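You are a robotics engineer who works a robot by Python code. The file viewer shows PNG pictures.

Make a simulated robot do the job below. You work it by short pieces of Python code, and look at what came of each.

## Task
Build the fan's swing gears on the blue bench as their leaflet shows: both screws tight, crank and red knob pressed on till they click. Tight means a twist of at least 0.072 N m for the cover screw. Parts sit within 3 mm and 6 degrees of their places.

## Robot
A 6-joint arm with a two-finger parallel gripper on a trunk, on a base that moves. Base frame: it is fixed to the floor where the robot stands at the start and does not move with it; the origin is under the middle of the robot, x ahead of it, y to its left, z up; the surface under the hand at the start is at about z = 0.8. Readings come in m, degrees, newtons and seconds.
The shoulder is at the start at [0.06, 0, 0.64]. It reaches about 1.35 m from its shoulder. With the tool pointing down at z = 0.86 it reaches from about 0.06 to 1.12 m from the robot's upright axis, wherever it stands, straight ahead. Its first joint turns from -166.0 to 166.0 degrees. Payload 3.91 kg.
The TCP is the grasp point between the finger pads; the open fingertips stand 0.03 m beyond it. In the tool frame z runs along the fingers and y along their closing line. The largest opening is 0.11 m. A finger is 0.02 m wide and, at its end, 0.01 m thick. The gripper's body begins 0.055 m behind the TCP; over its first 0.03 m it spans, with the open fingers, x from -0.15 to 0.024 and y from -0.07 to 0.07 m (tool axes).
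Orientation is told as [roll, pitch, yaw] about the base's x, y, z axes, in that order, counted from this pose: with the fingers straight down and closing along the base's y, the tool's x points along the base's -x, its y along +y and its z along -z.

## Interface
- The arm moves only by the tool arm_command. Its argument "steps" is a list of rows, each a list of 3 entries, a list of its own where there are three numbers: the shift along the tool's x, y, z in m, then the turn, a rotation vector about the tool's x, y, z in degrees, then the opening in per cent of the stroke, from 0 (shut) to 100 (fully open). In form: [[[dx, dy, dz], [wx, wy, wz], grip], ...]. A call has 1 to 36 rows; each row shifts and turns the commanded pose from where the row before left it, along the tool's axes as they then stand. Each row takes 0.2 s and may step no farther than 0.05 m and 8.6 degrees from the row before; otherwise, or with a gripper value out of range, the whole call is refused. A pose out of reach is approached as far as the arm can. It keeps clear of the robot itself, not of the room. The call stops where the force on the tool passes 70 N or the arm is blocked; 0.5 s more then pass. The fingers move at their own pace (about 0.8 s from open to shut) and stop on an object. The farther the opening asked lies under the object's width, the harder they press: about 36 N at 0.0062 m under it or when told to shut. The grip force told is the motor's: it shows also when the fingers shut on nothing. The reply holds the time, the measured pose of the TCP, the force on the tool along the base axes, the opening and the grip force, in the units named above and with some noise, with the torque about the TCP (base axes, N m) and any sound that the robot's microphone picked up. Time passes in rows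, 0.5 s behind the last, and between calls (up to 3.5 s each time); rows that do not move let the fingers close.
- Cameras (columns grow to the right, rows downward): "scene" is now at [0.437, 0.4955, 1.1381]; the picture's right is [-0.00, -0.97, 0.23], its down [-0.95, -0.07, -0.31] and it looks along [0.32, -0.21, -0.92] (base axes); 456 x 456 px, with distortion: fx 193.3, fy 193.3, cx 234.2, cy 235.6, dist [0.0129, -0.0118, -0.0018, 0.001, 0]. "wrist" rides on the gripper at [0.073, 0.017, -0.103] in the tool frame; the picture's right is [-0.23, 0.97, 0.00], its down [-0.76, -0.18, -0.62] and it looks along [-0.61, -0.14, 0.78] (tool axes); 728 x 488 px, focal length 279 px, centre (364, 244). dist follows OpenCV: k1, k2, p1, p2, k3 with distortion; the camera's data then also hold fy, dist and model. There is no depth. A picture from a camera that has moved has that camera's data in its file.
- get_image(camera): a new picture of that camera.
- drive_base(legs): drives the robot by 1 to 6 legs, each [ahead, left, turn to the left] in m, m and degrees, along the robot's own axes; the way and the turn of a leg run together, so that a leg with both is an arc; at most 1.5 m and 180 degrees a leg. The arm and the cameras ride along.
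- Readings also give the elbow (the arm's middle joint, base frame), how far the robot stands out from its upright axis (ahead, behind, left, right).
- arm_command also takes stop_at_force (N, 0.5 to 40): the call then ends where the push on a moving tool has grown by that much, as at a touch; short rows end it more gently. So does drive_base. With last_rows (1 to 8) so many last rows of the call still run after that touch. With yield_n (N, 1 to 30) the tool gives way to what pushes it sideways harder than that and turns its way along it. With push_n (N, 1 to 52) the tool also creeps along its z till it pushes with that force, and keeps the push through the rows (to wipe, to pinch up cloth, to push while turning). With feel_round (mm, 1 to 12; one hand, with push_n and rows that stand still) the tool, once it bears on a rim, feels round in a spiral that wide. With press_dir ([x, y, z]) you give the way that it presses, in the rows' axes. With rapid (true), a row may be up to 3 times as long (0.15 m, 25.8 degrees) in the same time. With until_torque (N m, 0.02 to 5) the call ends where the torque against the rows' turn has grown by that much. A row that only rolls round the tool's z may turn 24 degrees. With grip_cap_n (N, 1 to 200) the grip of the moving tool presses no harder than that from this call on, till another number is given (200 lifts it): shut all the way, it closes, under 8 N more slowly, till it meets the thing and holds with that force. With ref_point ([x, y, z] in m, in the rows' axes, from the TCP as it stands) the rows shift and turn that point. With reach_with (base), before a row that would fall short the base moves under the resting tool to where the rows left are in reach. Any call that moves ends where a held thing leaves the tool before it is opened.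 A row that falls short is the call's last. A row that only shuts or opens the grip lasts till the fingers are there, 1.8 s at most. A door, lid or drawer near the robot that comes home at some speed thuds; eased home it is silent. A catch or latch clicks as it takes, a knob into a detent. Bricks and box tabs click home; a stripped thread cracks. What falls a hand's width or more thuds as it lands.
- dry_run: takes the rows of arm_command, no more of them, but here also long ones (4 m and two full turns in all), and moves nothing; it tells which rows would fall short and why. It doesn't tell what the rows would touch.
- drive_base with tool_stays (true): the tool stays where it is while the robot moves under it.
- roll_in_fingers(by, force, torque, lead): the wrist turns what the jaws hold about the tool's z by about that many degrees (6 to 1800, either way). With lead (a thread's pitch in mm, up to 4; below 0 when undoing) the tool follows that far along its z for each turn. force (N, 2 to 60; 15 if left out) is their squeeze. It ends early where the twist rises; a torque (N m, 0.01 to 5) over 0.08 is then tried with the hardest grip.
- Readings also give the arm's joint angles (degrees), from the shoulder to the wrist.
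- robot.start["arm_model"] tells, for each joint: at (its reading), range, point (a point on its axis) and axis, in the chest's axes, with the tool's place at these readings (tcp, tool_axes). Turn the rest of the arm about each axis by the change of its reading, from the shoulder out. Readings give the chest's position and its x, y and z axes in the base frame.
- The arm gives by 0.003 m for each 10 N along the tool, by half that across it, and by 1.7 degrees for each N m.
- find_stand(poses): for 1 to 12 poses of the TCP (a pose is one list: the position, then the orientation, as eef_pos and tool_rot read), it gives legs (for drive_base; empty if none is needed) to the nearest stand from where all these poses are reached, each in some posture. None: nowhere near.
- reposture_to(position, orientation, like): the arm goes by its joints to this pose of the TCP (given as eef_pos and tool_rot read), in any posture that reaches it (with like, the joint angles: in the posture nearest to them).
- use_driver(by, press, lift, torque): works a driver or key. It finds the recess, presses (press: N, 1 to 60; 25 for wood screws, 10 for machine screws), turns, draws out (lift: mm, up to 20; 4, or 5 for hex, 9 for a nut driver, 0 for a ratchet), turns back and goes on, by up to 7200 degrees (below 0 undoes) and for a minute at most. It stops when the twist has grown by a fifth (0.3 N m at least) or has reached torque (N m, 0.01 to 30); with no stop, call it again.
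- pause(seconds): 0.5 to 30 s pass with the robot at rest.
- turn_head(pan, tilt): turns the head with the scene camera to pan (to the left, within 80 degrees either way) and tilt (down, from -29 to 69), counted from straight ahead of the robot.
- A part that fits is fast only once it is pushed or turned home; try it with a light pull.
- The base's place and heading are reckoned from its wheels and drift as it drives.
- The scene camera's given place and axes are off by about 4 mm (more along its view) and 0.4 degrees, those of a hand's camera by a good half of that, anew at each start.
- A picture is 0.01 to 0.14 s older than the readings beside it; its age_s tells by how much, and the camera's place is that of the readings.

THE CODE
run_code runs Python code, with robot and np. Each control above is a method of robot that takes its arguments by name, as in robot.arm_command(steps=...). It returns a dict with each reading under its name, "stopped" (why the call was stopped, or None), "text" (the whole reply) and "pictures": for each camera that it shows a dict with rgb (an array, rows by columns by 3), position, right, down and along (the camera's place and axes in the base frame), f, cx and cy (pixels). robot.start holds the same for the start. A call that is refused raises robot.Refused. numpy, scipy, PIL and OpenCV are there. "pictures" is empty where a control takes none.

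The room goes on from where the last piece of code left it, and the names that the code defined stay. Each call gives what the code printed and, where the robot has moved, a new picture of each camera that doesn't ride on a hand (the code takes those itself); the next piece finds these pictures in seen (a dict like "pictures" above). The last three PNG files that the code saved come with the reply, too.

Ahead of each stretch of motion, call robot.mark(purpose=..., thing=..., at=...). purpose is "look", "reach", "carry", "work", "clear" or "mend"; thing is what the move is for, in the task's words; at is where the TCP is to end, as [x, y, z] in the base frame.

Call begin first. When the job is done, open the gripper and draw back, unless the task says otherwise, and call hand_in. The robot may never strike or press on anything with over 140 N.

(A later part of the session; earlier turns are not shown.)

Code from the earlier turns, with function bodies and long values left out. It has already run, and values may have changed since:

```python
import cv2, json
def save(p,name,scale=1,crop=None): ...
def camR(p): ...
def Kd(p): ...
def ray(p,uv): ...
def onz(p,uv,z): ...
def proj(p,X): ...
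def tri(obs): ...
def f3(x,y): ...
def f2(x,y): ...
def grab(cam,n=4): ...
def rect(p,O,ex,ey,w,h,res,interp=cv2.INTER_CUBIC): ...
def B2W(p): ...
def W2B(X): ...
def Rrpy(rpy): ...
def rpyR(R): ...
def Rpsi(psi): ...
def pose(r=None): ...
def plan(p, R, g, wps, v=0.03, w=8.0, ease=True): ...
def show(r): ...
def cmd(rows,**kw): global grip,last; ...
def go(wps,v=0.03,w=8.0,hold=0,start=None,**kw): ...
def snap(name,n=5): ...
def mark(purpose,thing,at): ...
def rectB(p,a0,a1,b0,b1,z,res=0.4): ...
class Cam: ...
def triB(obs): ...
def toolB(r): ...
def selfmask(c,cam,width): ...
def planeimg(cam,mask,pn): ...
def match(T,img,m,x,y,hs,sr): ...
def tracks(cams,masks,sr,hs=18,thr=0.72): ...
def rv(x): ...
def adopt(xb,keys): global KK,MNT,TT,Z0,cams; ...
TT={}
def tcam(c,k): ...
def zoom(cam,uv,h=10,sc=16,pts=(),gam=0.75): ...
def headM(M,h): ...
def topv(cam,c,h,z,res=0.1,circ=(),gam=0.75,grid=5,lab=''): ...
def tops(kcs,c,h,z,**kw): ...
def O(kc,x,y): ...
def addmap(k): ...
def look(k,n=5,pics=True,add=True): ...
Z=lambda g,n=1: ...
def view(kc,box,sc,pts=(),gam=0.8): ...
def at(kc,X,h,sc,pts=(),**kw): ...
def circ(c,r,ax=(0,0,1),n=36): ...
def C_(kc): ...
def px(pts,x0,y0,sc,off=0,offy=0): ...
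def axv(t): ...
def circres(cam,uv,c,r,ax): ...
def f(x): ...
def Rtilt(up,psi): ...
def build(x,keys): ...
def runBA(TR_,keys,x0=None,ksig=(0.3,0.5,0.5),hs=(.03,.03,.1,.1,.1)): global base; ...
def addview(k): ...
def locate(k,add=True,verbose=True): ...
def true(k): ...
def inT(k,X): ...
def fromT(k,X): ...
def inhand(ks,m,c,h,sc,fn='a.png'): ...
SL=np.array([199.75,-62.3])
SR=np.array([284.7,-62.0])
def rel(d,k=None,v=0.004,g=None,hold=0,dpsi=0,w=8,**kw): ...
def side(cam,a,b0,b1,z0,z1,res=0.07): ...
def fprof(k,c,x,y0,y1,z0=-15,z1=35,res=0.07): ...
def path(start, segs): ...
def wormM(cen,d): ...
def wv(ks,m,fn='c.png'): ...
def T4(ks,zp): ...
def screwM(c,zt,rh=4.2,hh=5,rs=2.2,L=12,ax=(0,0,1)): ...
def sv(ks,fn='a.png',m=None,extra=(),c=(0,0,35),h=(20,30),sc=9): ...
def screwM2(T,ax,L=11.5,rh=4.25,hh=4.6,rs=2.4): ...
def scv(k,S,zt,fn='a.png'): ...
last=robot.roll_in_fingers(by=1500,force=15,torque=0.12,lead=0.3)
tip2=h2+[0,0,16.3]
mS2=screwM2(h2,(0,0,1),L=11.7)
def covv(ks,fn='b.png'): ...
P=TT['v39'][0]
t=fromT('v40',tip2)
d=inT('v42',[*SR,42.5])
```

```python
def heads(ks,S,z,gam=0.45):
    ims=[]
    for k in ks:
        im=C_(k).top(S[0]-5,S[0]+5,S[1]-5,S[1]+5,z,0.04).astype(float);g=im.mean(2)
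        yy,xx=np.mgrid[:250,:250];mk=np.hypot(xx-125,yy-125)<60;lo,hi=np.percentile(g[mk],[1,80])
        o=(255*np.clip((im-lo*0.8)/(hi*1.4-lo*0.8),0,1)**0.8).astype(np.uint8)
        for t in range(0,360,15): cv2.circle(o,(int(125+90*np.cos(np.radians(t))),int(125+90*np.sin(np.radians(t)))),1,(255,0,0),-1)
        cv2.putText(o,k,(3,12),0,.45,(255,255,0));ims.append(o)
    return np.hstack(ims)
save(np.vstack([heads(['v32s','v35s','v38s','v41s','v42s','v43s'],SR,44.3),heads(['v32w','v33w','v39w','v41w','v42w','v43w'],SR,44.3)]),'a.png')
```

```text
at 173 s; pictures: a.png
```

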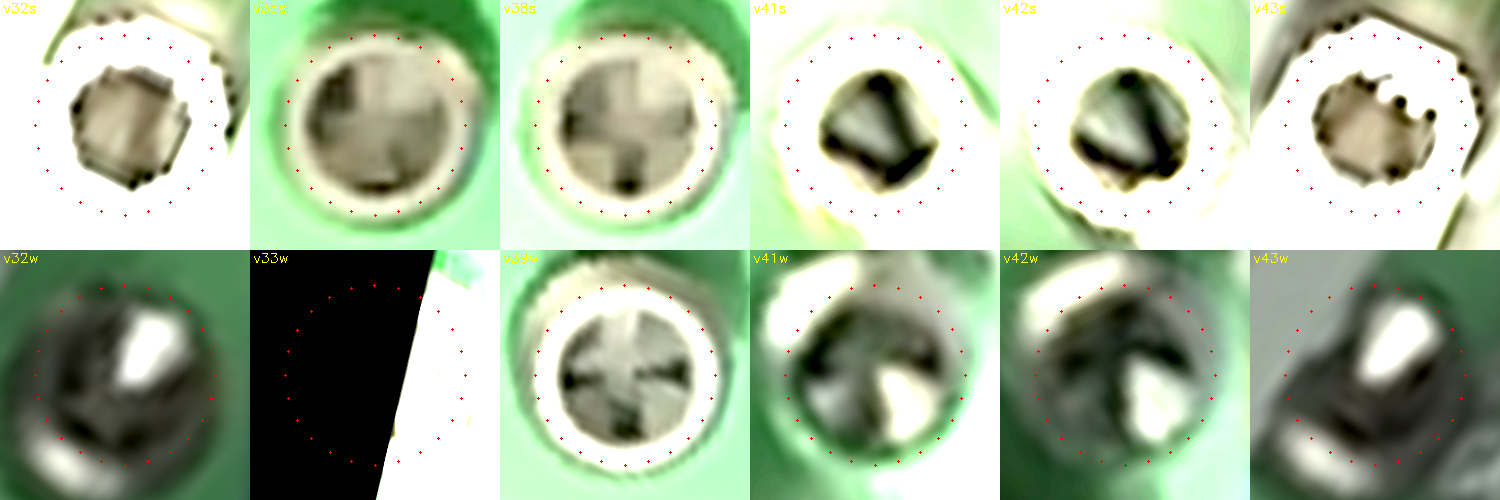

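```python
d=inT('v43',[*SR,41.4])-[0,0,30];print(d)
cmd(Z(14,1)+[[(d/1000).tolist(),[0,0,10],14]]+[[[0,0,0],[0,0,21],14]]*5+Z(14,1))
look('v44',pics=False,add=False);scv('v44',SR,44.3,'b.png')
save(np.vstack([heads(['v42s','v44s','v42w','v44w'],SR,44.3)]),'a.png')
```

```text
[ 0.9261  0.0236 -0.3972]
t 176.4 tcpB [286.5 -61.5  72.5] rot [0.2, -0.1, -115.6] psi -140.0 F_B [ 0.5 -0.4  0.4] M_B [-0.018  0.008 -0.01 ] w 0.0154 ff 0.1 j7 146.5 stopped None ["joints allow a turn about the tool's z of: [20.0, -310.0]"]
v44 tcp [285.93 -60.66  71.81] tip [286.02 -60.68  41.81] rpy [   0.12   -0.14 -115.38] corr [-0.53  0.88 -0.69 -0.08  0.04  0.22] head [-0.02 -0.04 -0.18  0.11 -0.09] {'s': (113, 0.1), 'w': (113, 0.12)}
at 176 s; pictures: scene, b.png, a.png
```

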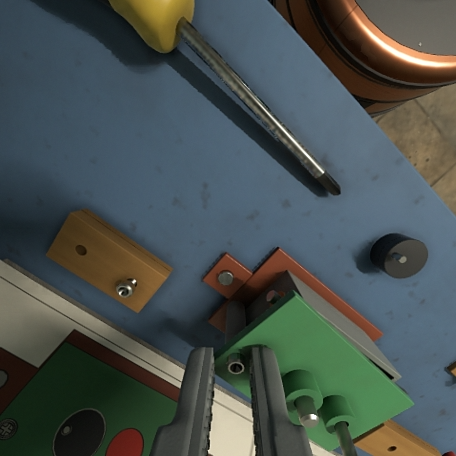

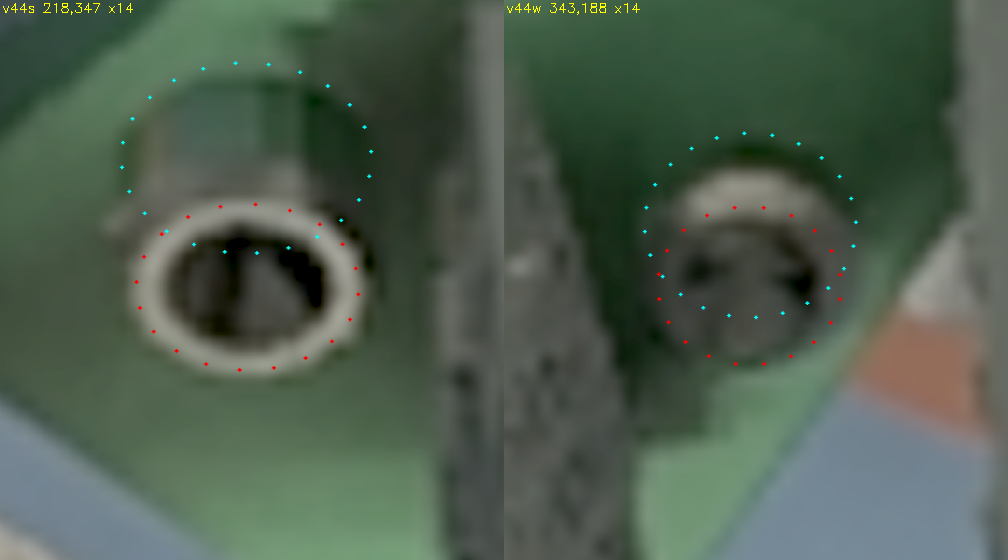

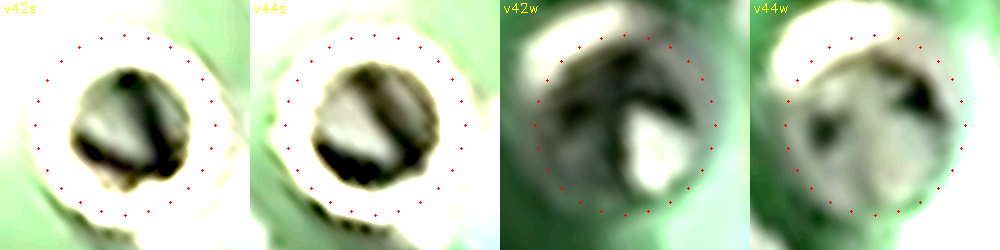

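```python
rel([-0.9,-0.9,-0.2],'v44',g=12,hold=1)
cmd(Z(0,2),grip_cap_n=20)
look('v45',pics=False,add=False)
d=inT('v45',[*SR,42.5]);print(d)
cmd([[[0,0,-0.00004],[0,0,-19],0]]*6,ref_point=[d[0]/1000,0,0.028])
look('v46',pics=False,add=False);scv('v46',SR,44.8);covv(['v46w'])
```

```text
t 177.1 tcpB [286.1 -63.6  70.2] rot [0.2, -0.1, -115.6] psi -140.0 F_B [0.7 0.7 1.1] M_B [0.036 0.006 0.02 ] w 0.0127 ff 0.0 j7 146.7 stopped None ["joints allow a turn about the tool's z of: [20.0, -310.0]"]
t 177.9 tcpB [286.3 -63.4  70.2] rot [0.3, -0.2, -115.6] psi -140.0 F_B [3.3 0.4 0.5] M_B [ 0.046 -0.043  0.   ] w 0.008 ff 23.1 j7 146.8 stopped None ['mean force: [1.33, -1.02, 0.74]', "joints allow a turn about the tool's z of: [20.0, -310.0]"]
v45 tcp [285.02 -62.37  71.  ] tip [285.19 -62.42  41.  ] rpy [   0.18   -0.28 -115.48] corr [-1.24  1.05  0.8  -0.13  0.04  0.12] head [-0.02 -0.04 -0.17  0.1  -0.08] {'s': (115, 0.11), 'w': (118, 0.15)}
[ 0.6296 -0.0999 28.4948]
t 179.8 tcpB [284.4 -64.   70.7] rot [-0.3, -0.1, -1.6] psi -26.0 F_B [3.2 0.4 1.2] M_B [ 0.039 -0.084 -0.02 ] w 0.008 ff 22.7 j7 32.9 stopped None ["joints allow a turn about the tool's z of: [140.0, -200.0]"]
v46 tcp [284.77 -61.79  71.23] tip [284.97 -61.77  41.23] rpy [-0.32 -0.21 -1.76] corr [ 0.4   2.2   0.53  0.08 -0.07 -0.16] head [0.   0.04 0.2  0.04 0.03] {'s': (89, 0.11), 'w': (159, 0.1)}
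at 180 s; pictures: scene, a.png, b.png
```

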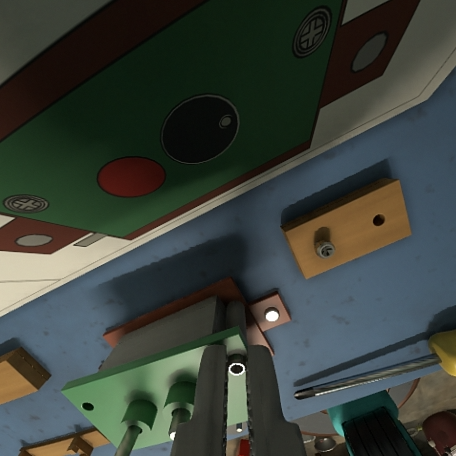

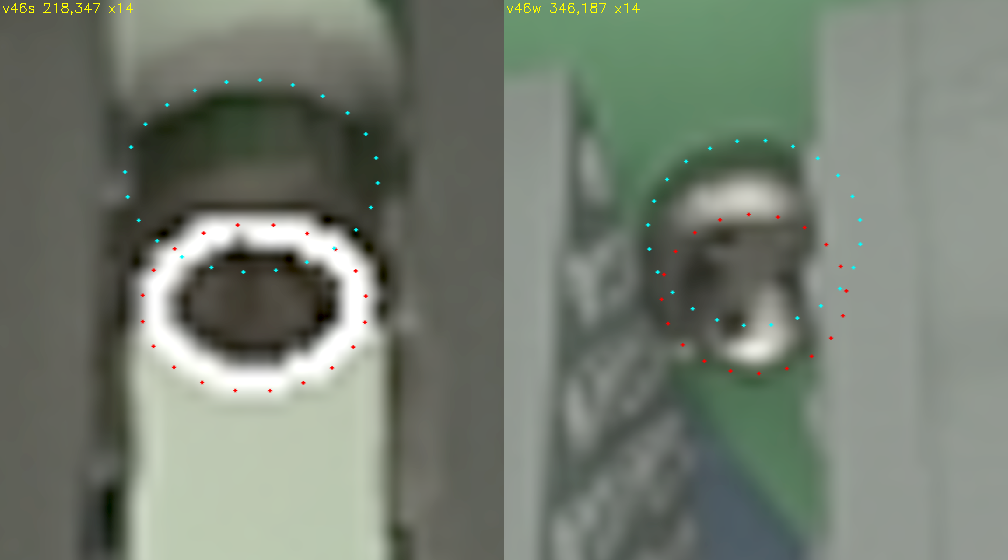

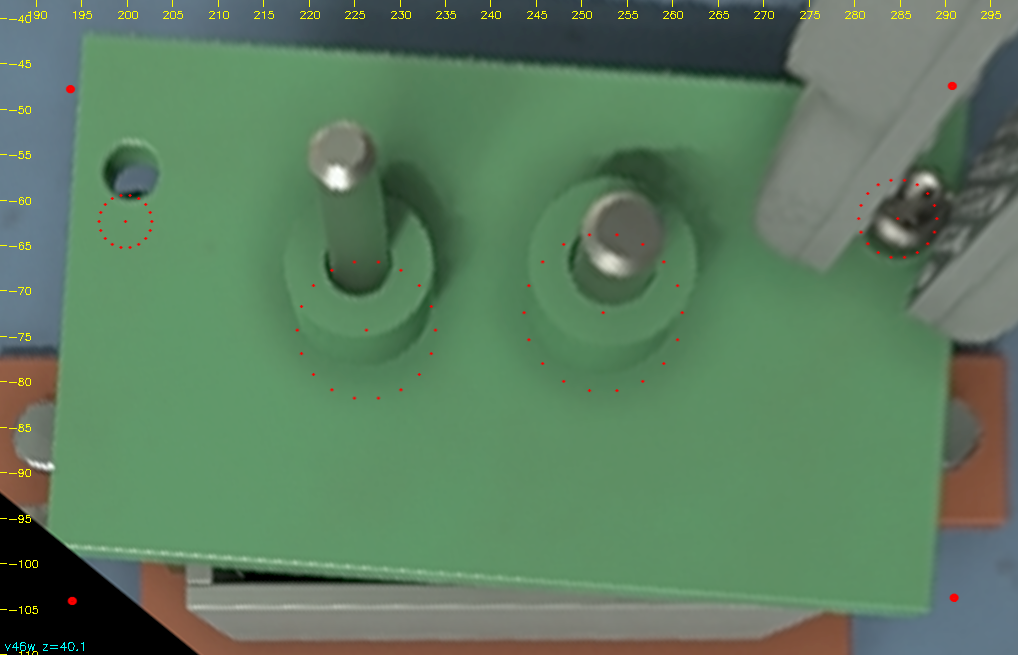

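```python
S1=np.array([346.3,-41.1])
mark('reach','second cover screw',[*S1,45])
P=TT['v46'][0]
cmd(path(true('v46'),[('grip',14,2),([(P+[0,0,12],-27,14),([312,-58,86],-62,14),([340,-44,72],-90,14),([*S1,62],-90,14),([*S1,54],-90,14)],0.016),('grip',14,2)]))
look('v47',pics=False,add=False)
save(np.hstack([at(k,(*S1,16),18,12,screwM(S1,19.3,rh=4.3,L=4)) for k in ['v47s','v47w']]),'a.png')
```

```text
t 183.1 tcpB [346.5 -41.5  53.7] rot [-0.1, 0.4, -65.2] psi -89.6 F_B [-0.9  0.5  0.1] M_B [ 0.001 -0.022  0.01 ] w 0.0158 ff 0.1 j7 90.5 stopped None ['mean force: [-0.16, 0.22, 0.16]', "joints allow a turn about the tool's z of: [80.0, -260.0]"]
v47 tcp [345.32 -40.47  53.44] tip [345.08 -40.52  23.44] rpy [ -0.09   0.45 -65.16] corr [-1.21  0.98 -0.26  0.01  0.05  0.04] head [ 0.01 -0.01 -0.04 -0.01 -0.02] {'s': (96, 0.15), 'w': (59, 0.11)}
at 183 s; pictures: scene, a.png
```

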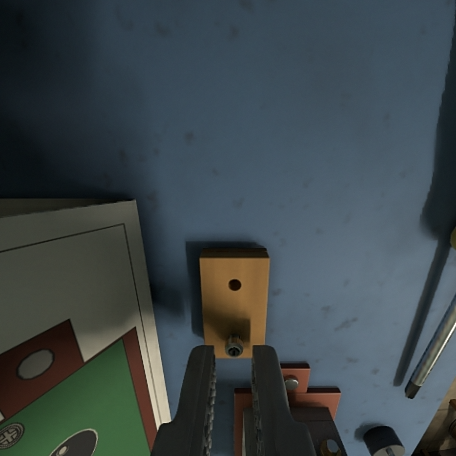

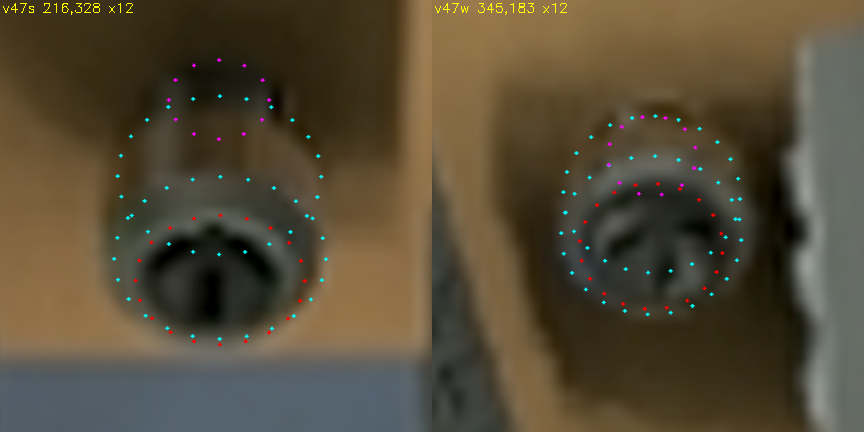

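```python
cmd(plan(*true('v47'),14,[(B2W([345.4,-40.7,45.2]),Rpsi(-90),14)],0.003,ease=False)+Z(14,1),stop_at_force=3)
look('v48',pics=False,add=False);o=inT('v48',[346.3,-40.8,19.3]);print(o)
assert abs(o[0])<2 and abs(o[1])<1.5 and 23.5<o[2]<26.5
cmd(Z(0,2),grip_cap_n=28)
CH=np.array([200.3,-56.8])
mark('carry','second cover screw',[*CH,78])
P=TT['v48'][0];tg=CH+[o[0]+1.0,-0.4]
cmd(path(true('v48'),[([(P+[0,0,18],-90,0),(P+[-15,-3,46],-90,0),([275,-52,112],-90,0),([218,-56,114],-90,0),([*tg,104],-90,0),([*tg,85],-90,0)],0.016),('grip',0,2)]))
look('v49',pics=False,add=False)
save(np.hstack([at('v49'+cc,fromT('v49',(0,0,34)),(18,30),14,[fromT('v49',P) for P in screwM2((0,0,25.3),(0,0,1),L=11.5)]+[circ((*CH,40.1),2.9,n=16)],gam=0.7) for cc in 'sw']),'a.png')
```

```text
t 184.5 tcpB [346.5 -41.1  44.3] rot [-0.2, -0.1, -65.7] psi -90.1 F_B [ 0.1  0.2 -0.6] M_B [ 0.031  0.019 -0.01 ] w 0.0158 ff 0.0 j7 91.3 stopped None ["joints allow a turn about the tool's z of: [80.0, -260.0]"]
v48 tcp [345.29 -41.25  45.14] tip [345.36 -41.32  15.14] rpy [ -0.14  -0.13 -65.59] corr [-1.18 -0.15  0.84  0.06 -0.03  0.11] head [ 0.01 -0.01 -0.05 -0.01 -0.04] {'s': (93, 0.12), 'w': (51, 0.11)}
[-0.9501  0.5085 25.8446]
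t 185.3 tcpB [346.4 -41.2  44.2] rot [0.1, -0.2, -65.6] psi -90.0 F_B [-0.2  0.6  2. ] M_B [ 0.031  0.019 -0.02 ] w 0.0079 ff 26.4 j7 91.4 stopped None ['mean force: [0.06, 0.07, 0.67]', "joints allow a turn about the tool's z of: [80.0, -260.0]"]
t 188.5 tcpB [200.1 -56.7  83.2] rot [0.1, 0.2, -65.5] psi -89.9 F_B [ 0.4  0.1 -1. ] M_B [-0.013 -0.005 -0.01 ] w 0.0079 ff 26.1 j7 103.8 stopped None ['mean force: [-0.43, 0.1, -0.8]', "joints allow a turn about the tool's z of: [60.0, -270.0]"]
v49 tcp [200.61 -56.41  84.13] tip [200.53 -56.34  54.13] rpy [  0.13   0.14 -65.65] corr [ 0.47  0.34  0.93  0.03 -0.06 -0.15] head [ 0.   -0.01 -0.01 -0.02 -0.01] {'s': (113, 0.11), 'w': (131, 0.08)}
at 189 s; pictures: scene, a.png
```

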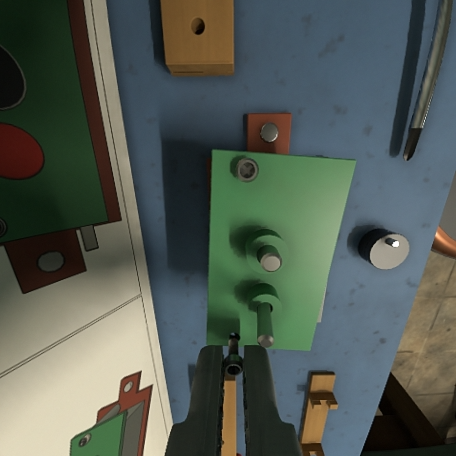

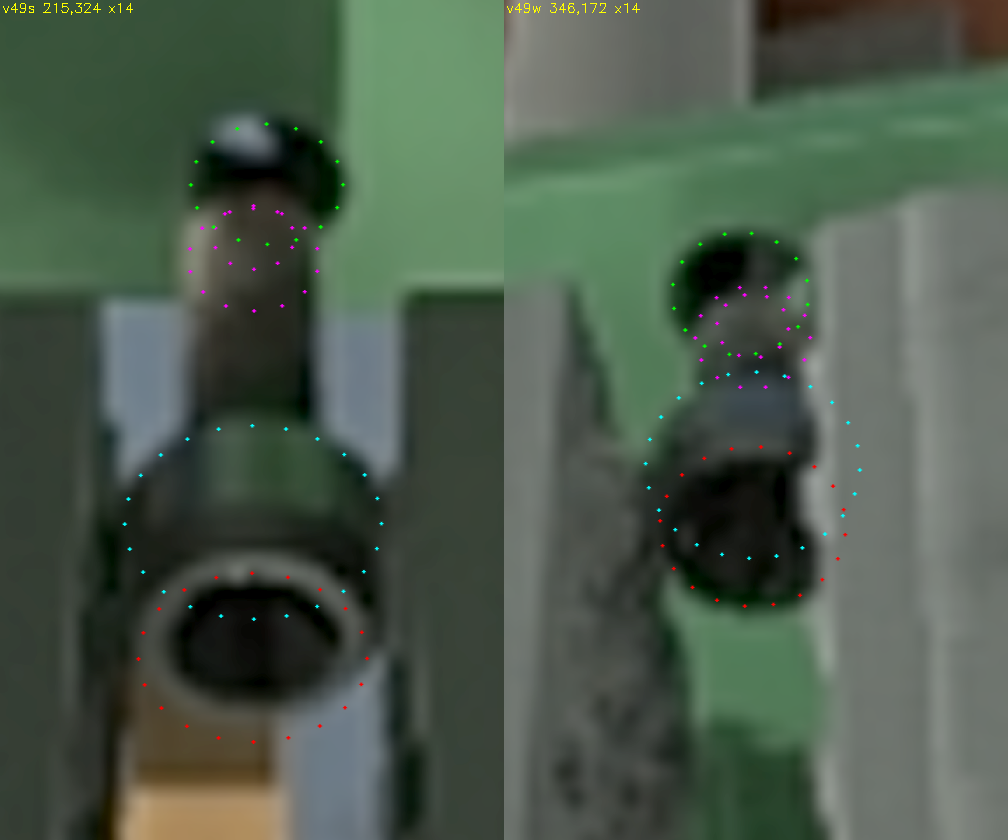

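```python
T_=triB([(C_('v49s'),px((255,637),215,324,14)),(C_('v49w'),px((749,533),346,172,14,504))]);h2=inT('v49',T_[0]);print(T_,h2)
tip2=h2+[0,0,16.3];mS2=screwM2(h2,(0,0,1),L=11.7)
mark('mend','green cover',[SL[0]-0.6,SL[1],78.3])
rel([-0.55,-0.5,-5.7],'v49',v=0.002,stop_at_force=3)
look('v50',pics=False,add=False);t=fromT('v50',tip2);print(t)
assert last['stopped'] is None and t[2]<37.6
rel([(SL[0]-t[0])*0.8,SL[1]-t[1],(36.3-t[2])*0.7],'v50',v=0.0012,stop_at_force=5,hold=2)
look('v51',pics=False,add=False);print(fromT('v51',tip2))
sv(['v50','v51'],m=mS2,extra=[circ((*SL,40.1),2.9,n=16)]);covv(['v51s'])
```

```text
(array([200.98, -56.51,  58.48]), [(0.2, 0.0), (0.1, -0.0)]) [-0.4391 -0.1621 25.6515]
t 189.5 tcpB [200.4 -57.6  78.6] rot [0.1, 0.2, -65.7] psi -90.1 F_B [1.  0.3 0. ] M_B [ 0.005 -0.013 -0.01 ] w 0.0079 ff 26.6 j7 103.9 stopped None ["joints allow a turn about the tool's z of: [60.0, -270.0]"]
v50 tcp [199.73 -57.17  78.91] tip [199.64 -57.09  48.91] rpy [  0.15   0.17 -65.65] corr [-0.66  0.46  0.31  0.05 -0.03  0.05] head [ 0.   -0.01 -0.01 -0.01 -0.01] {'s': (100, 0.1), 'w': (130, 0.08)}
[200.0455 -57.2213  36.9593]
t 191.1 tcpB [199.8 -62.2  79.5] rot [0.2, 0.2, -65.7] psi -90.1 F_B [ 0.2 -0.3 -0.1] M_B [-0.021  0.075 -0.01 ] w 0.0079 ff 26.4 j7 103.9 stopped None ['mean force: [-0.53, 0.18, -0.5]', "joints allow a turn about the tool's z of: [60.0, -270.0]"]
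v51 tcp [200.11 -61.95  78.63] tip [200.02 -61.85  48.63] rpy [  0.19   0.18 -65.66] corr [ 0.27  0.27 -0.87 -0.01 -0.02  0.04] head [ 0.   -0.01 -0.02 -0.02 -0.04] {'s': (106, 0.11), 'w': (127, 0.06)}
[200.423  -61.9701  36.6725]
at 191 s; pictures: scene, a.png, b.png
```

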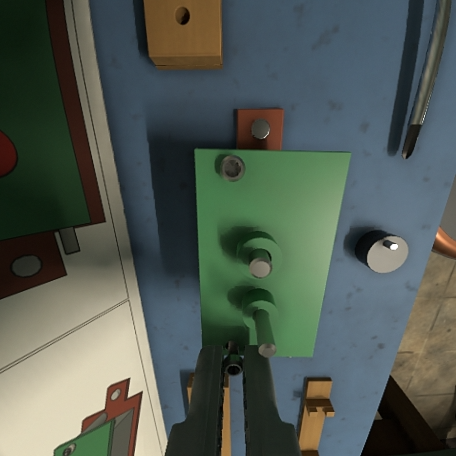

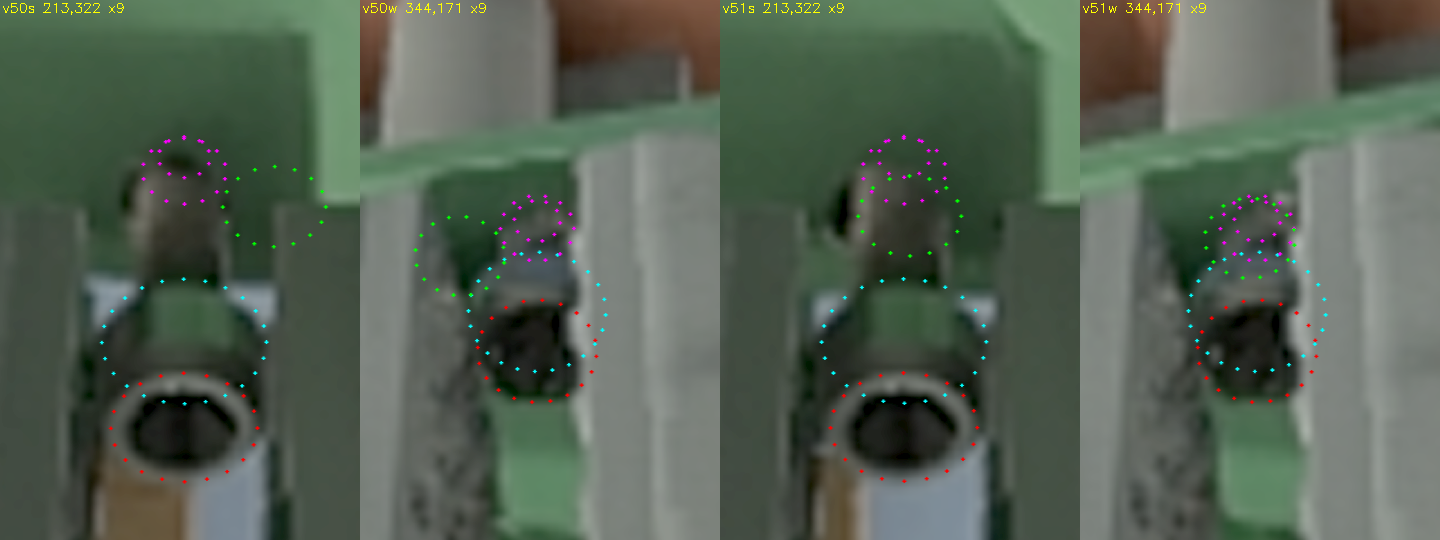

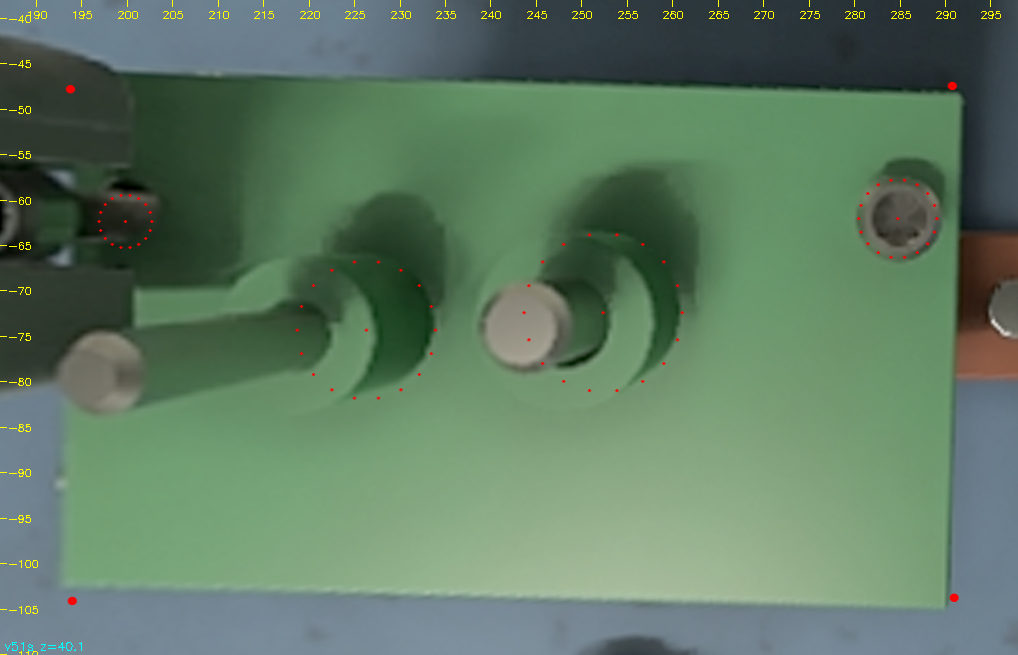

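```python
mark('carry','second cover screw',[SL[0]-0.45,SL[1],73])
P=TT['v51'][0];R=true('v51')[1]
cmd(plan(*true('v51'),0,[(B2W(P+[-0.55,-0.35,-1.2]),R,0),(B2W(P+[-0.55,-0.35,-6.6]),R,0)],0.0014,ease=False),stop_at_force=3)
look('v52',pics=False,add=False);print(fromT('v52',[h2,tip2]))
sv(['v51','v52'],m=mS2,extra=[circ((*SL,40.1),2.9,n=16)])
```

```text
t 192.9 tcpB [200.1 -63.   74.2] rot [0.1, 0.2, -65.7] psi -90.1 F_B [-0.8 -1.  -1.6] M_B [-0.078  0.046  0.   ] w 0.0079 ff 26.5 j7 103.9 stopped stopped in row 5: the force on the tool changed by as much as was asked; the commanded pose now lies on the row's line, as far along as the tool got ["joints allow a turn about the tool's z of: [60.0, -270.0]", "stopped in row 5: the force on the tool changed by as much as was asked; the commanded pose now lies on the row's line, as far along as the tool got"]
v52 tcp [199.6  -62.27  73.11] tip [199.52 -62.24  43.11] rpy [  0.06   0.16 -65.65] corr [-0.54  0.74 -1.09 -0.04 -0.04  0.05] head [ 0.   -0.01 -0.03 -0.02 -0.04] {'s': (93, 0.09), 'w': (127, 0.07)}
[[199.9696 -62.4098  47.4555]
 [199.9233 -62.3929  31.1556]]
at 193 s; pictures: scene, a.png
```

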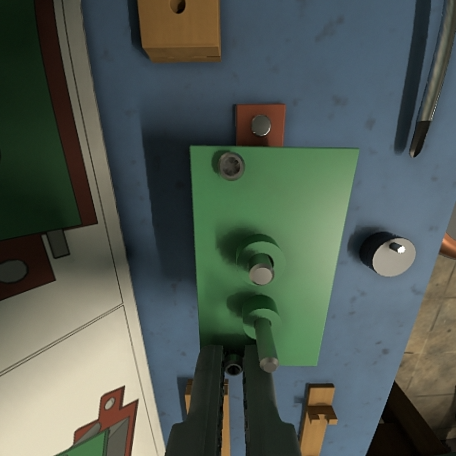

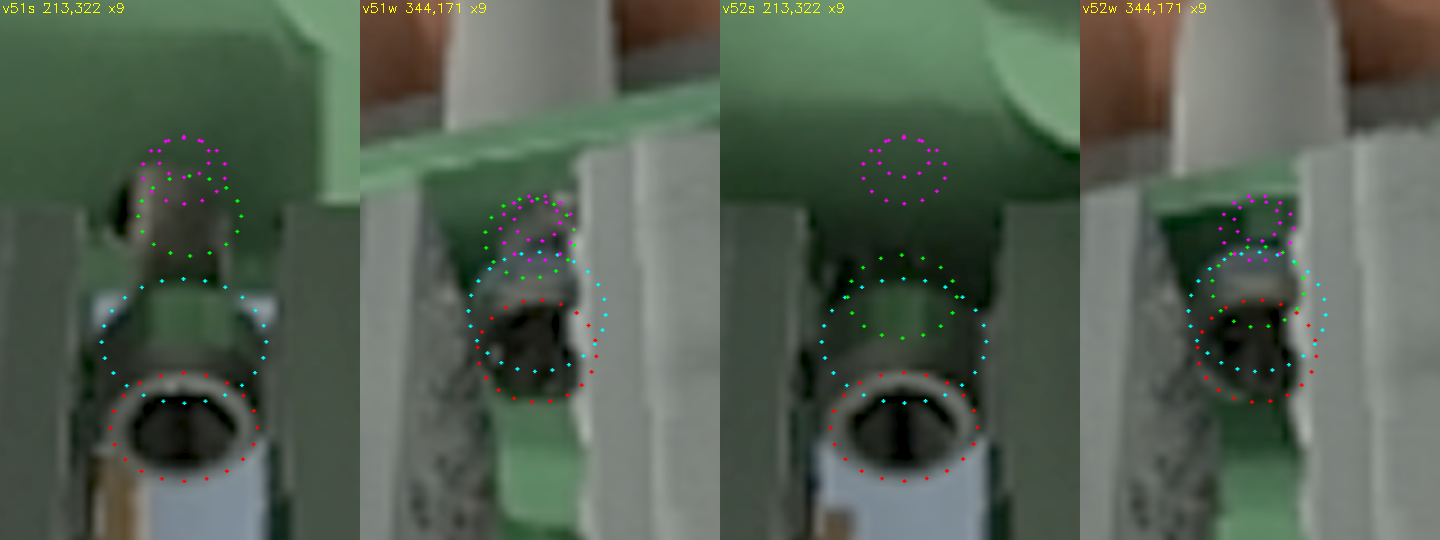

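```python
mark('work','left cover screw',[*SL,71.5])
cmd([[[0,0,0.00002],[0,0,10],0]],grip_cap_n=200)
last=robot.roll_in_fingers(by=1700,force=15,torque=0.12,lead=0.4); show(last); grip=last['width']/0.11*100
look('v53',pics=False,add=False); scv('v53',SL,44.3); covv(['v53s','v53w'])
```

```text
t 193.6 tcpB [200.2 -62.9  74.2] rot [-0.1, 0.4, -75.6] psi -100.0 F_B [-3.1 -4.3 -2.4] M_B [-0.094  0.108  0.03 ] w 0.0079 ff 26.6 j7 113.8 stopped None ["joints allow a turn about the tool's z of: [50.0, -280.0]"]
t 255.4 tcpB [198.8 -61.3  72.7] rot [-0.1, -0.8, -108.9] psi -133.3 F_B [-0.1  0.4 -0.9] M_B [-0.017 -0.014 -0.01 ] w 0.0155 ff 0.1 j7 147.6 stopped None ['mean force: [0.46, 0.03, -0.46]', 'fingers rolled: 1290.0', 'strokes: 10']
v53 tcp [199.26 -62.43  72.72] tip [199.55 -62.72  42.73] rpy [  -0.03   -0.79 -108.92] corr [ 0.43 -1.11  0.02  0.06 -0.04 -0.02] head [-0.02 -0.02 -0.2   0.11 -0.05] {'s': (153, 0.09), 'w': (165, 0.1)}
at 255 s; pictures: scene, a.png, b.png
```

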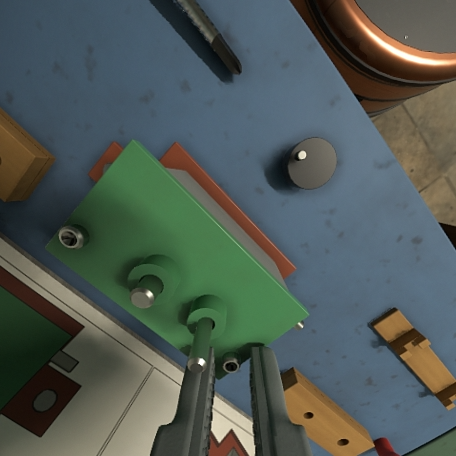

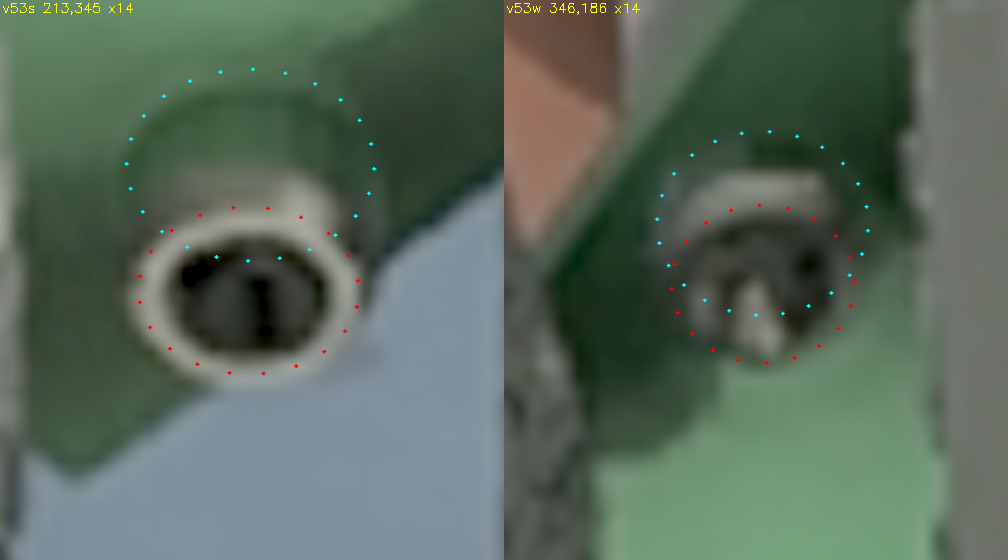

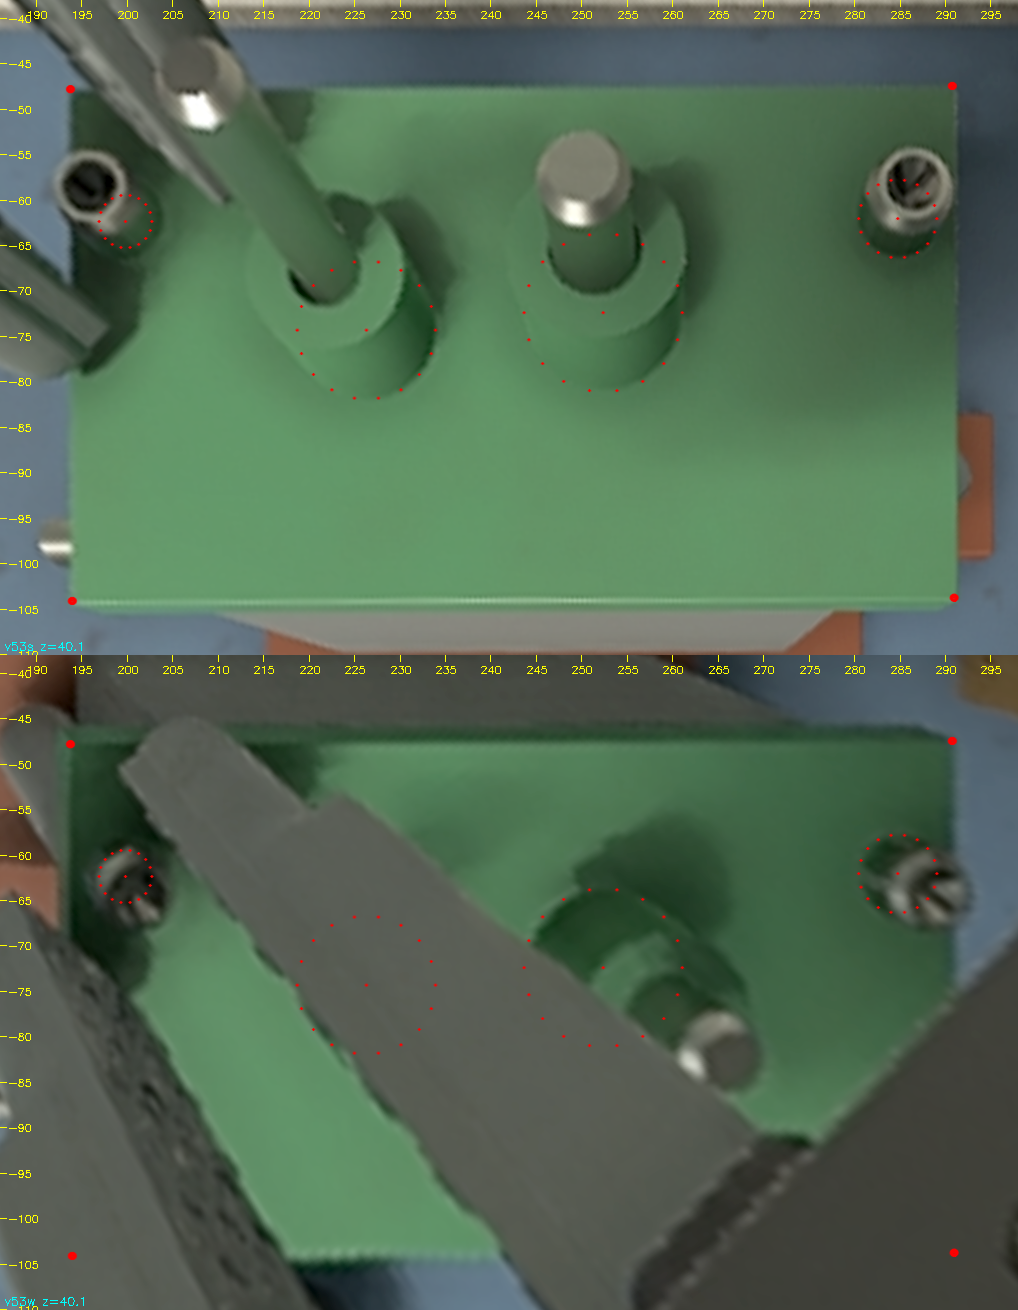

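```python
cmd(plan(*true('v53'),13,[(B2W([*SL,71.7]),Rpsi(-28),13)],0.01,8.4,ease=False)+Z(13,1))
look('v54',pics=False,add=False)
last=robot.roll_in_fingers(by=400,force=20,torque=0.12,lead=0.3); show(last); grip=last['width']/0.11*100
look('v55',pics=False,add=False); scv('v55',SL,44.3); covv(['v55w'])
```

```text
t 258.6 tcpB [200.1 -62.2  71.6] rot [0.2, -0.2, -3.5] psi -27.9 F_B [-0.4 -0.1  1.1] M_B [-0.012 -0.027  0.01 ] w 0.0155 ff 0.0 j7 41.9 stopped None ["joints allow a turn about the tool's z of: [130.0, -210.0]"]
v54 tcp [200.03 -62.36  71.44] tip [200.01 -62.19  41.44] rpy [ 0.17 -0.26 -3.62] corr [-0.04 -0.15 -0.16  0.04 -0.05 -0.12] head [-0.01  0.05  0.2  -0.    0.06] {'s': (83, 0.11), 'w': (176, 0.11)}
t 276.9 tcpB [199.4 -63.3  73. ] rot [0.2, -0.3, -28.8] psi -53.2 F_B [-0.1 -0.8 -0.7] M_B [ 0.003  0.031 -0.03 ] w 0.0143 ff 0.0 j7 67.4 stopped it turns too hard, or the strokes slip, at about 0.10 N m ['mean force: [0.11, 0.15, 0.34]', 'fingers rolled: 164.0', 'strokes: 4', 'stopped: it turns too hard, or the strokes slip, at about 0.10 N m']
v55 tcp [199.13 -62.53  72.02] tip [199.17 -62.34  42.02] rpy [  0.24  -0.28 -28.84] corr [-0.22  0.78 -0.98  0.02  0.04 -0.04] head [ 0.01  0.03  0.08 -0.04  0.02] {'s': (52, 0.15), 'w': (123, 0.09)}
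at 277 s; pictures: scene, a.png, b.png
```

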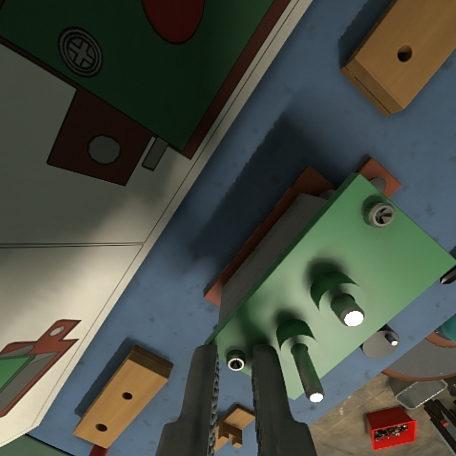

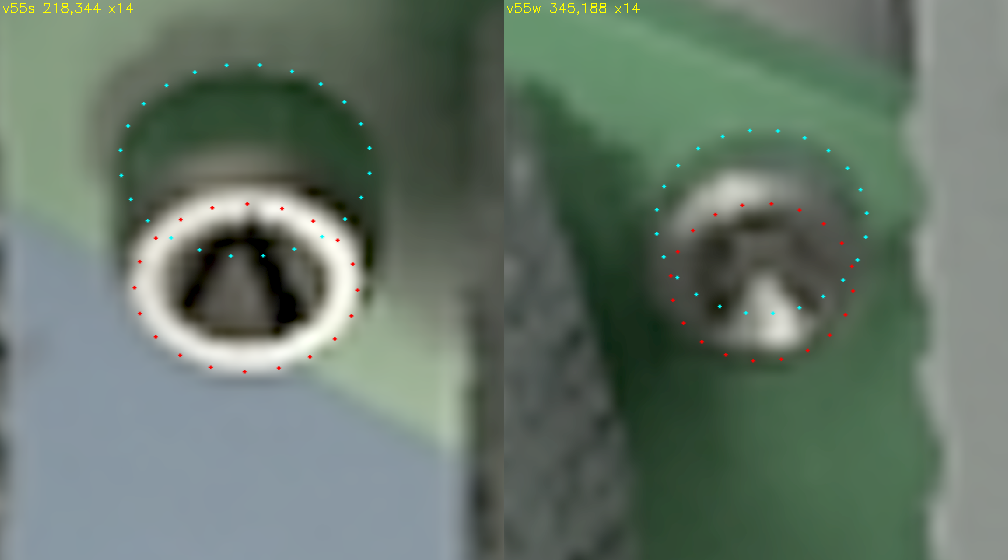

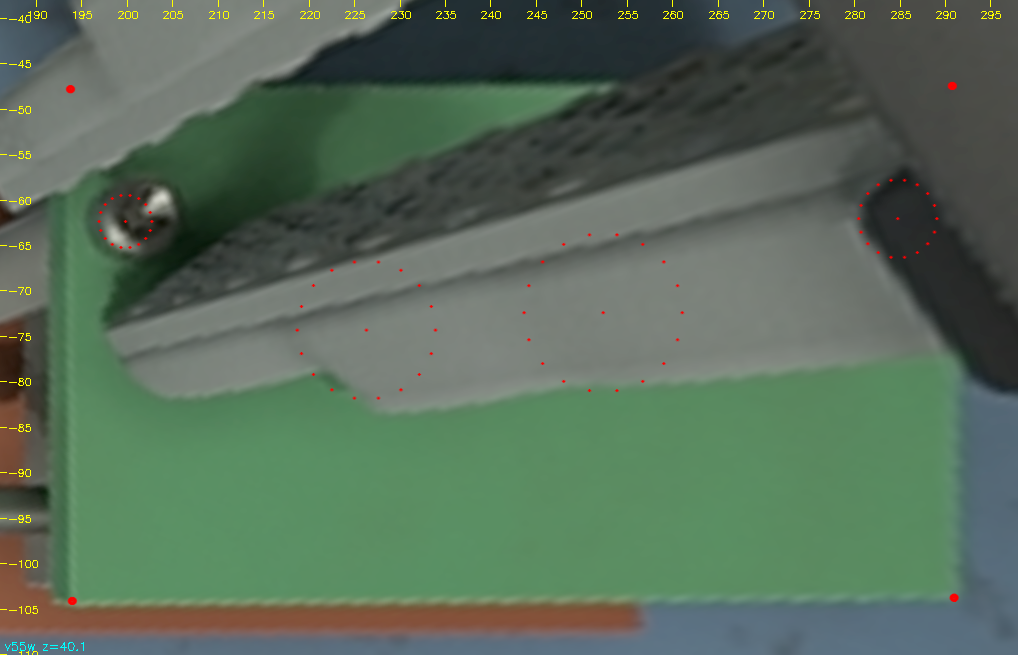

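```python
def final_twist(k,S,dz,n=10):
    t=fromT(k,[0,0,30])
    rows=plan(*true(k),grip,[(B2W(TT[k][0]+[(S[0]-t[0])*0.7,(S[1]-t[1])*0.7,dz]),true(k)[1],min(grip,13))],0.01)
    cmd(rows+Z(0,3),grip_cap_n=200)
    cmd([[[0,0,0],[0,0,2.5],0]]*6,until_torque=0.14)
    ms=[last['moment'][2]]
    for i in range(n):
        r=robot.pause(seconds=0.5); ms.append(r['moment'][2])
    print(r['text']);print(ms,np.mean(ms)); return r
last=final_twist('v55',SL,-0.6,n=8)
look('v56',pics=False,add=False); scv('v56',SL,44.3)
```

```text
t 278.1 tcpB [199.6 -63.7  72.9] rot [0.2, -0.2, -28.8] psi -53.2 F_B [-1.3  0.5  0.4] M_B [0.034 0.051 0.01 ] w 0.0074 ff 35.5 j7 67.2 stopped None ['mean force: [0.2, 2.11, 1.16]', "joints allow a turn about the tool's z of: [100.0, -240.0]"]
t 280.6 tcpB [199.7 -63.2  72.9] rot [0.3, -0.2, -43.8] psi -68.2 F_B [ 0.2 -1.1  2. ] M_B [-0.043 -0.046  0.03 ] w 0.007 ff 36.0 j7 82.3 stopped None ["joints allow a turn about the tool's z of: [90.0, -250.0]"]
time_s: 284.6
eef_pos: [0.5811, 0.4122, 0.8729]
tool_rot: [0.3, -0.2, -43.9]
force: [-1.0, -0.6, 1.3]
mean force: [-0.4, -0.31, 1.41]
moment: [-0.04, 0.03, -0.01]
width: 0.007
finger_force: 36.0
joint angles: [-38.4, 8.1, 0.0, 101.6, -0.2, 69.8, 82.5]
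elbow: [0.1613, 0.0796, 1.2197]
robot x, y, heading: [0.0041, 0.0012, -0.1]
stands out: [0.689, 0.305, 0.502, 0.305]
chest position: [0.0627, 0.0021, 0.6393]
chest axes: [[1.0, 0.0, -0.003], [0.0, 1.0, -0.0016], [0.003, 0.0016, 1.0]]
head pan, tilt: [0.0, 18.0]
[0.03, 0.06, 0.02, 0.0, -0.03, -0.03, -0.02, -0.01, -0.01] 0.0011111111111111115
v56 tcp [199.46 -62.41  71.78] tip [199.49 -62.21  41.78] rpy [  0.34  -0.18 -43.96] corr [-0.24  0.84 -1.12  0.03  0.03 -0.06] head [ 0.01  0.01  0.03 -0.02 -0.  ] {'s': (68, 0.1), 'w': (135, 0.09)}
at 285 s; pictures: scene, a.png
```

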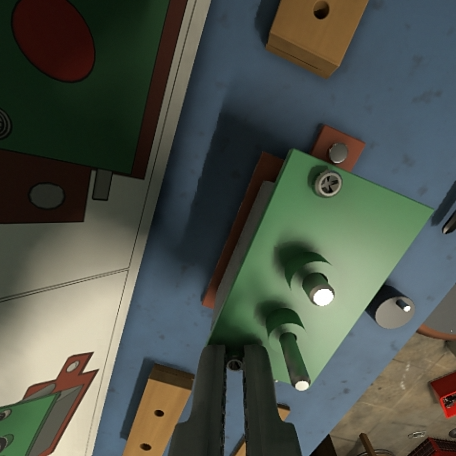

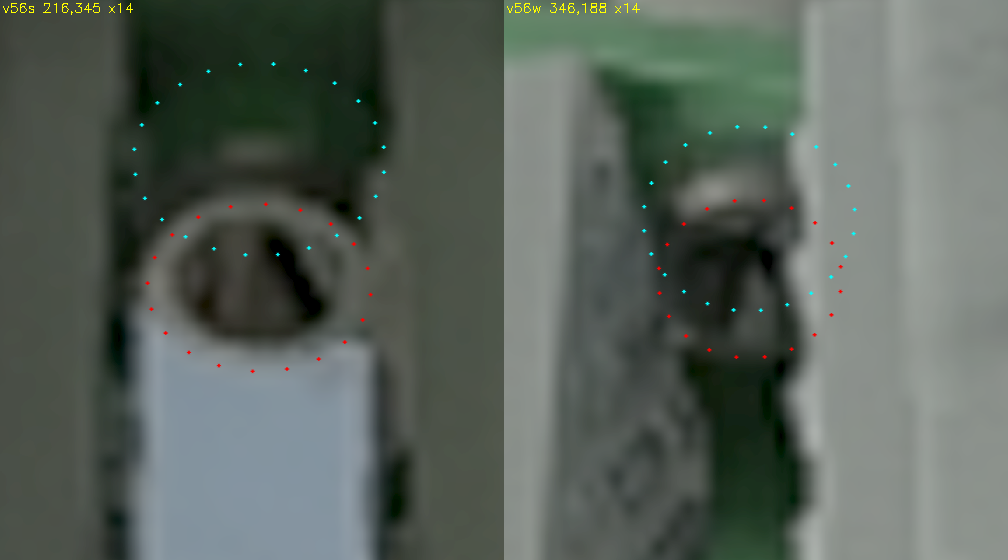

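```python
cmd([[[0,0,0],[0,0,2.5],0]]*8,until_torque=0.09)
look('v57',pics=False,add=False)
save(np.vstack([heads(['v54s','v55s','v56s','v57s'],SL,44.2),heads(['v54w','v55w','v56w','v57w'],SL,44.2)]),'a.png')
```

```text
t 287.2 tcpB [199.5 -63.2  72.7] rot [0.2, -0.4, -61.4] psi -85.8 F_B [ 1.3 -1.3  1.3] M_B [-0.057 -0.029 -0.03 ] w 0.0071 ff 35.3 j7 100.0 stopped stopped in row 8: the torque grew by the amount asked; the commanded pose is now the measured one ["joints allow a turn about the tool's z of: [70.0, -270.0]", 'stopped in row 8: the torque grew by the amount asked; the commanded pose is now the measured one']
v57 tcp [199.27 -62.34  71.66] tip [199.45 -62.26  41.66] rpy [  0.12  -0.35 -61.7 ] corr [-0.25  0.83 -1.04 -0.08  0.04 -0.3 ] head [ 0.01 -0.01 -0.02 -0.01 -0.01] {'s': (85, 0.11), 'w': (126, 0.08)}
at 287 s; pictures: scene, a.png
```

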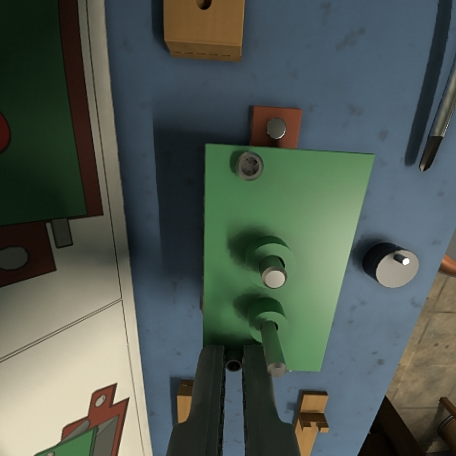

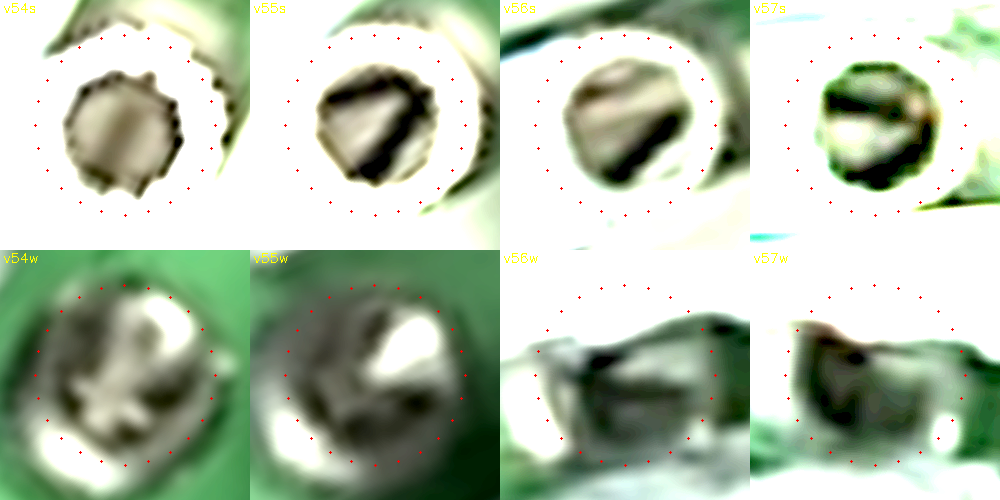

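```python
mark('reach','right cover screw',[*SR,71.2])
P=TT['v57'][0]
cmd(path(true('v57'),[('grip',13,2),([(P+[0,0,20],-84,13),([208,-58,103],-76,13),([262,-57,103],-42,13),([*SR,94],-28,13),([*SR,78],-28,13)],0.014),('grip',13,2)]))
look('v58',pics=False,add=False);t=fromT('v58',[0,0,30])
rel([(SR[0]-t[0])*0.6,(SR[1]-t[1])*0.6,41.7-t[2]],'v58',v=0.002,stop_at_force=3,hold=1)
look('v59',pics=False,add=False);scv('v59',SR,44.7);covv(['v58w'])
```

```text
t 290.6 tcpB [285.7 -60.8  79.3] rot [0.5, 0.1, -3.0] psi -27.4 F_B [ 0.1 -0.  -0.2] M_B [-0.014  0.017 -0.01 ] w 0.0144 ff 0.1 j7 33.8 stopped None ['mean force: [0.25, -0.22, 0.18]', "joints allow a turn about the tool's z of: [130.0, -200.0]"]
v58 tcp [285.12 -61.13  78.75] tip [284.92 -61.05  48.75] rpy [ 0.41  0.04 -2.94] corr [-0.6  -0.37 -0.55  0.01 -0.11  0.06] head [0.   0.04 0.21 0.03 0.07] {'s': (115, 0.09), 'w': (159, 0.09)}
t 291.9 tcpB [283.7 -61.3  71.2] rot [0.3, 0.2, -3.1] psi -27.5 F_B [ 1.7 -0.3  1.1] M_B [ 0.011 -0.049 -0.02 ] w 0.0145 ff 0.1 j7 33.8 stopped None ["joints allow a turn about the tool's z of: [130.0, -200.0]"]
v59 tcp [285.27 -60.37  70.96] tip [285.08 -60.3   40.96] rpy [ 0.38  0.04 -3.02] corr [ 1.54  0.91 -0.24  0.18  0.    0.08] head [0.01 0.05 0.19 0.05 0.04] {'s': (91, 0.12), 'w': (149, 0.09)}
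at 292 s; pictures: scene, a.png, b.png
```

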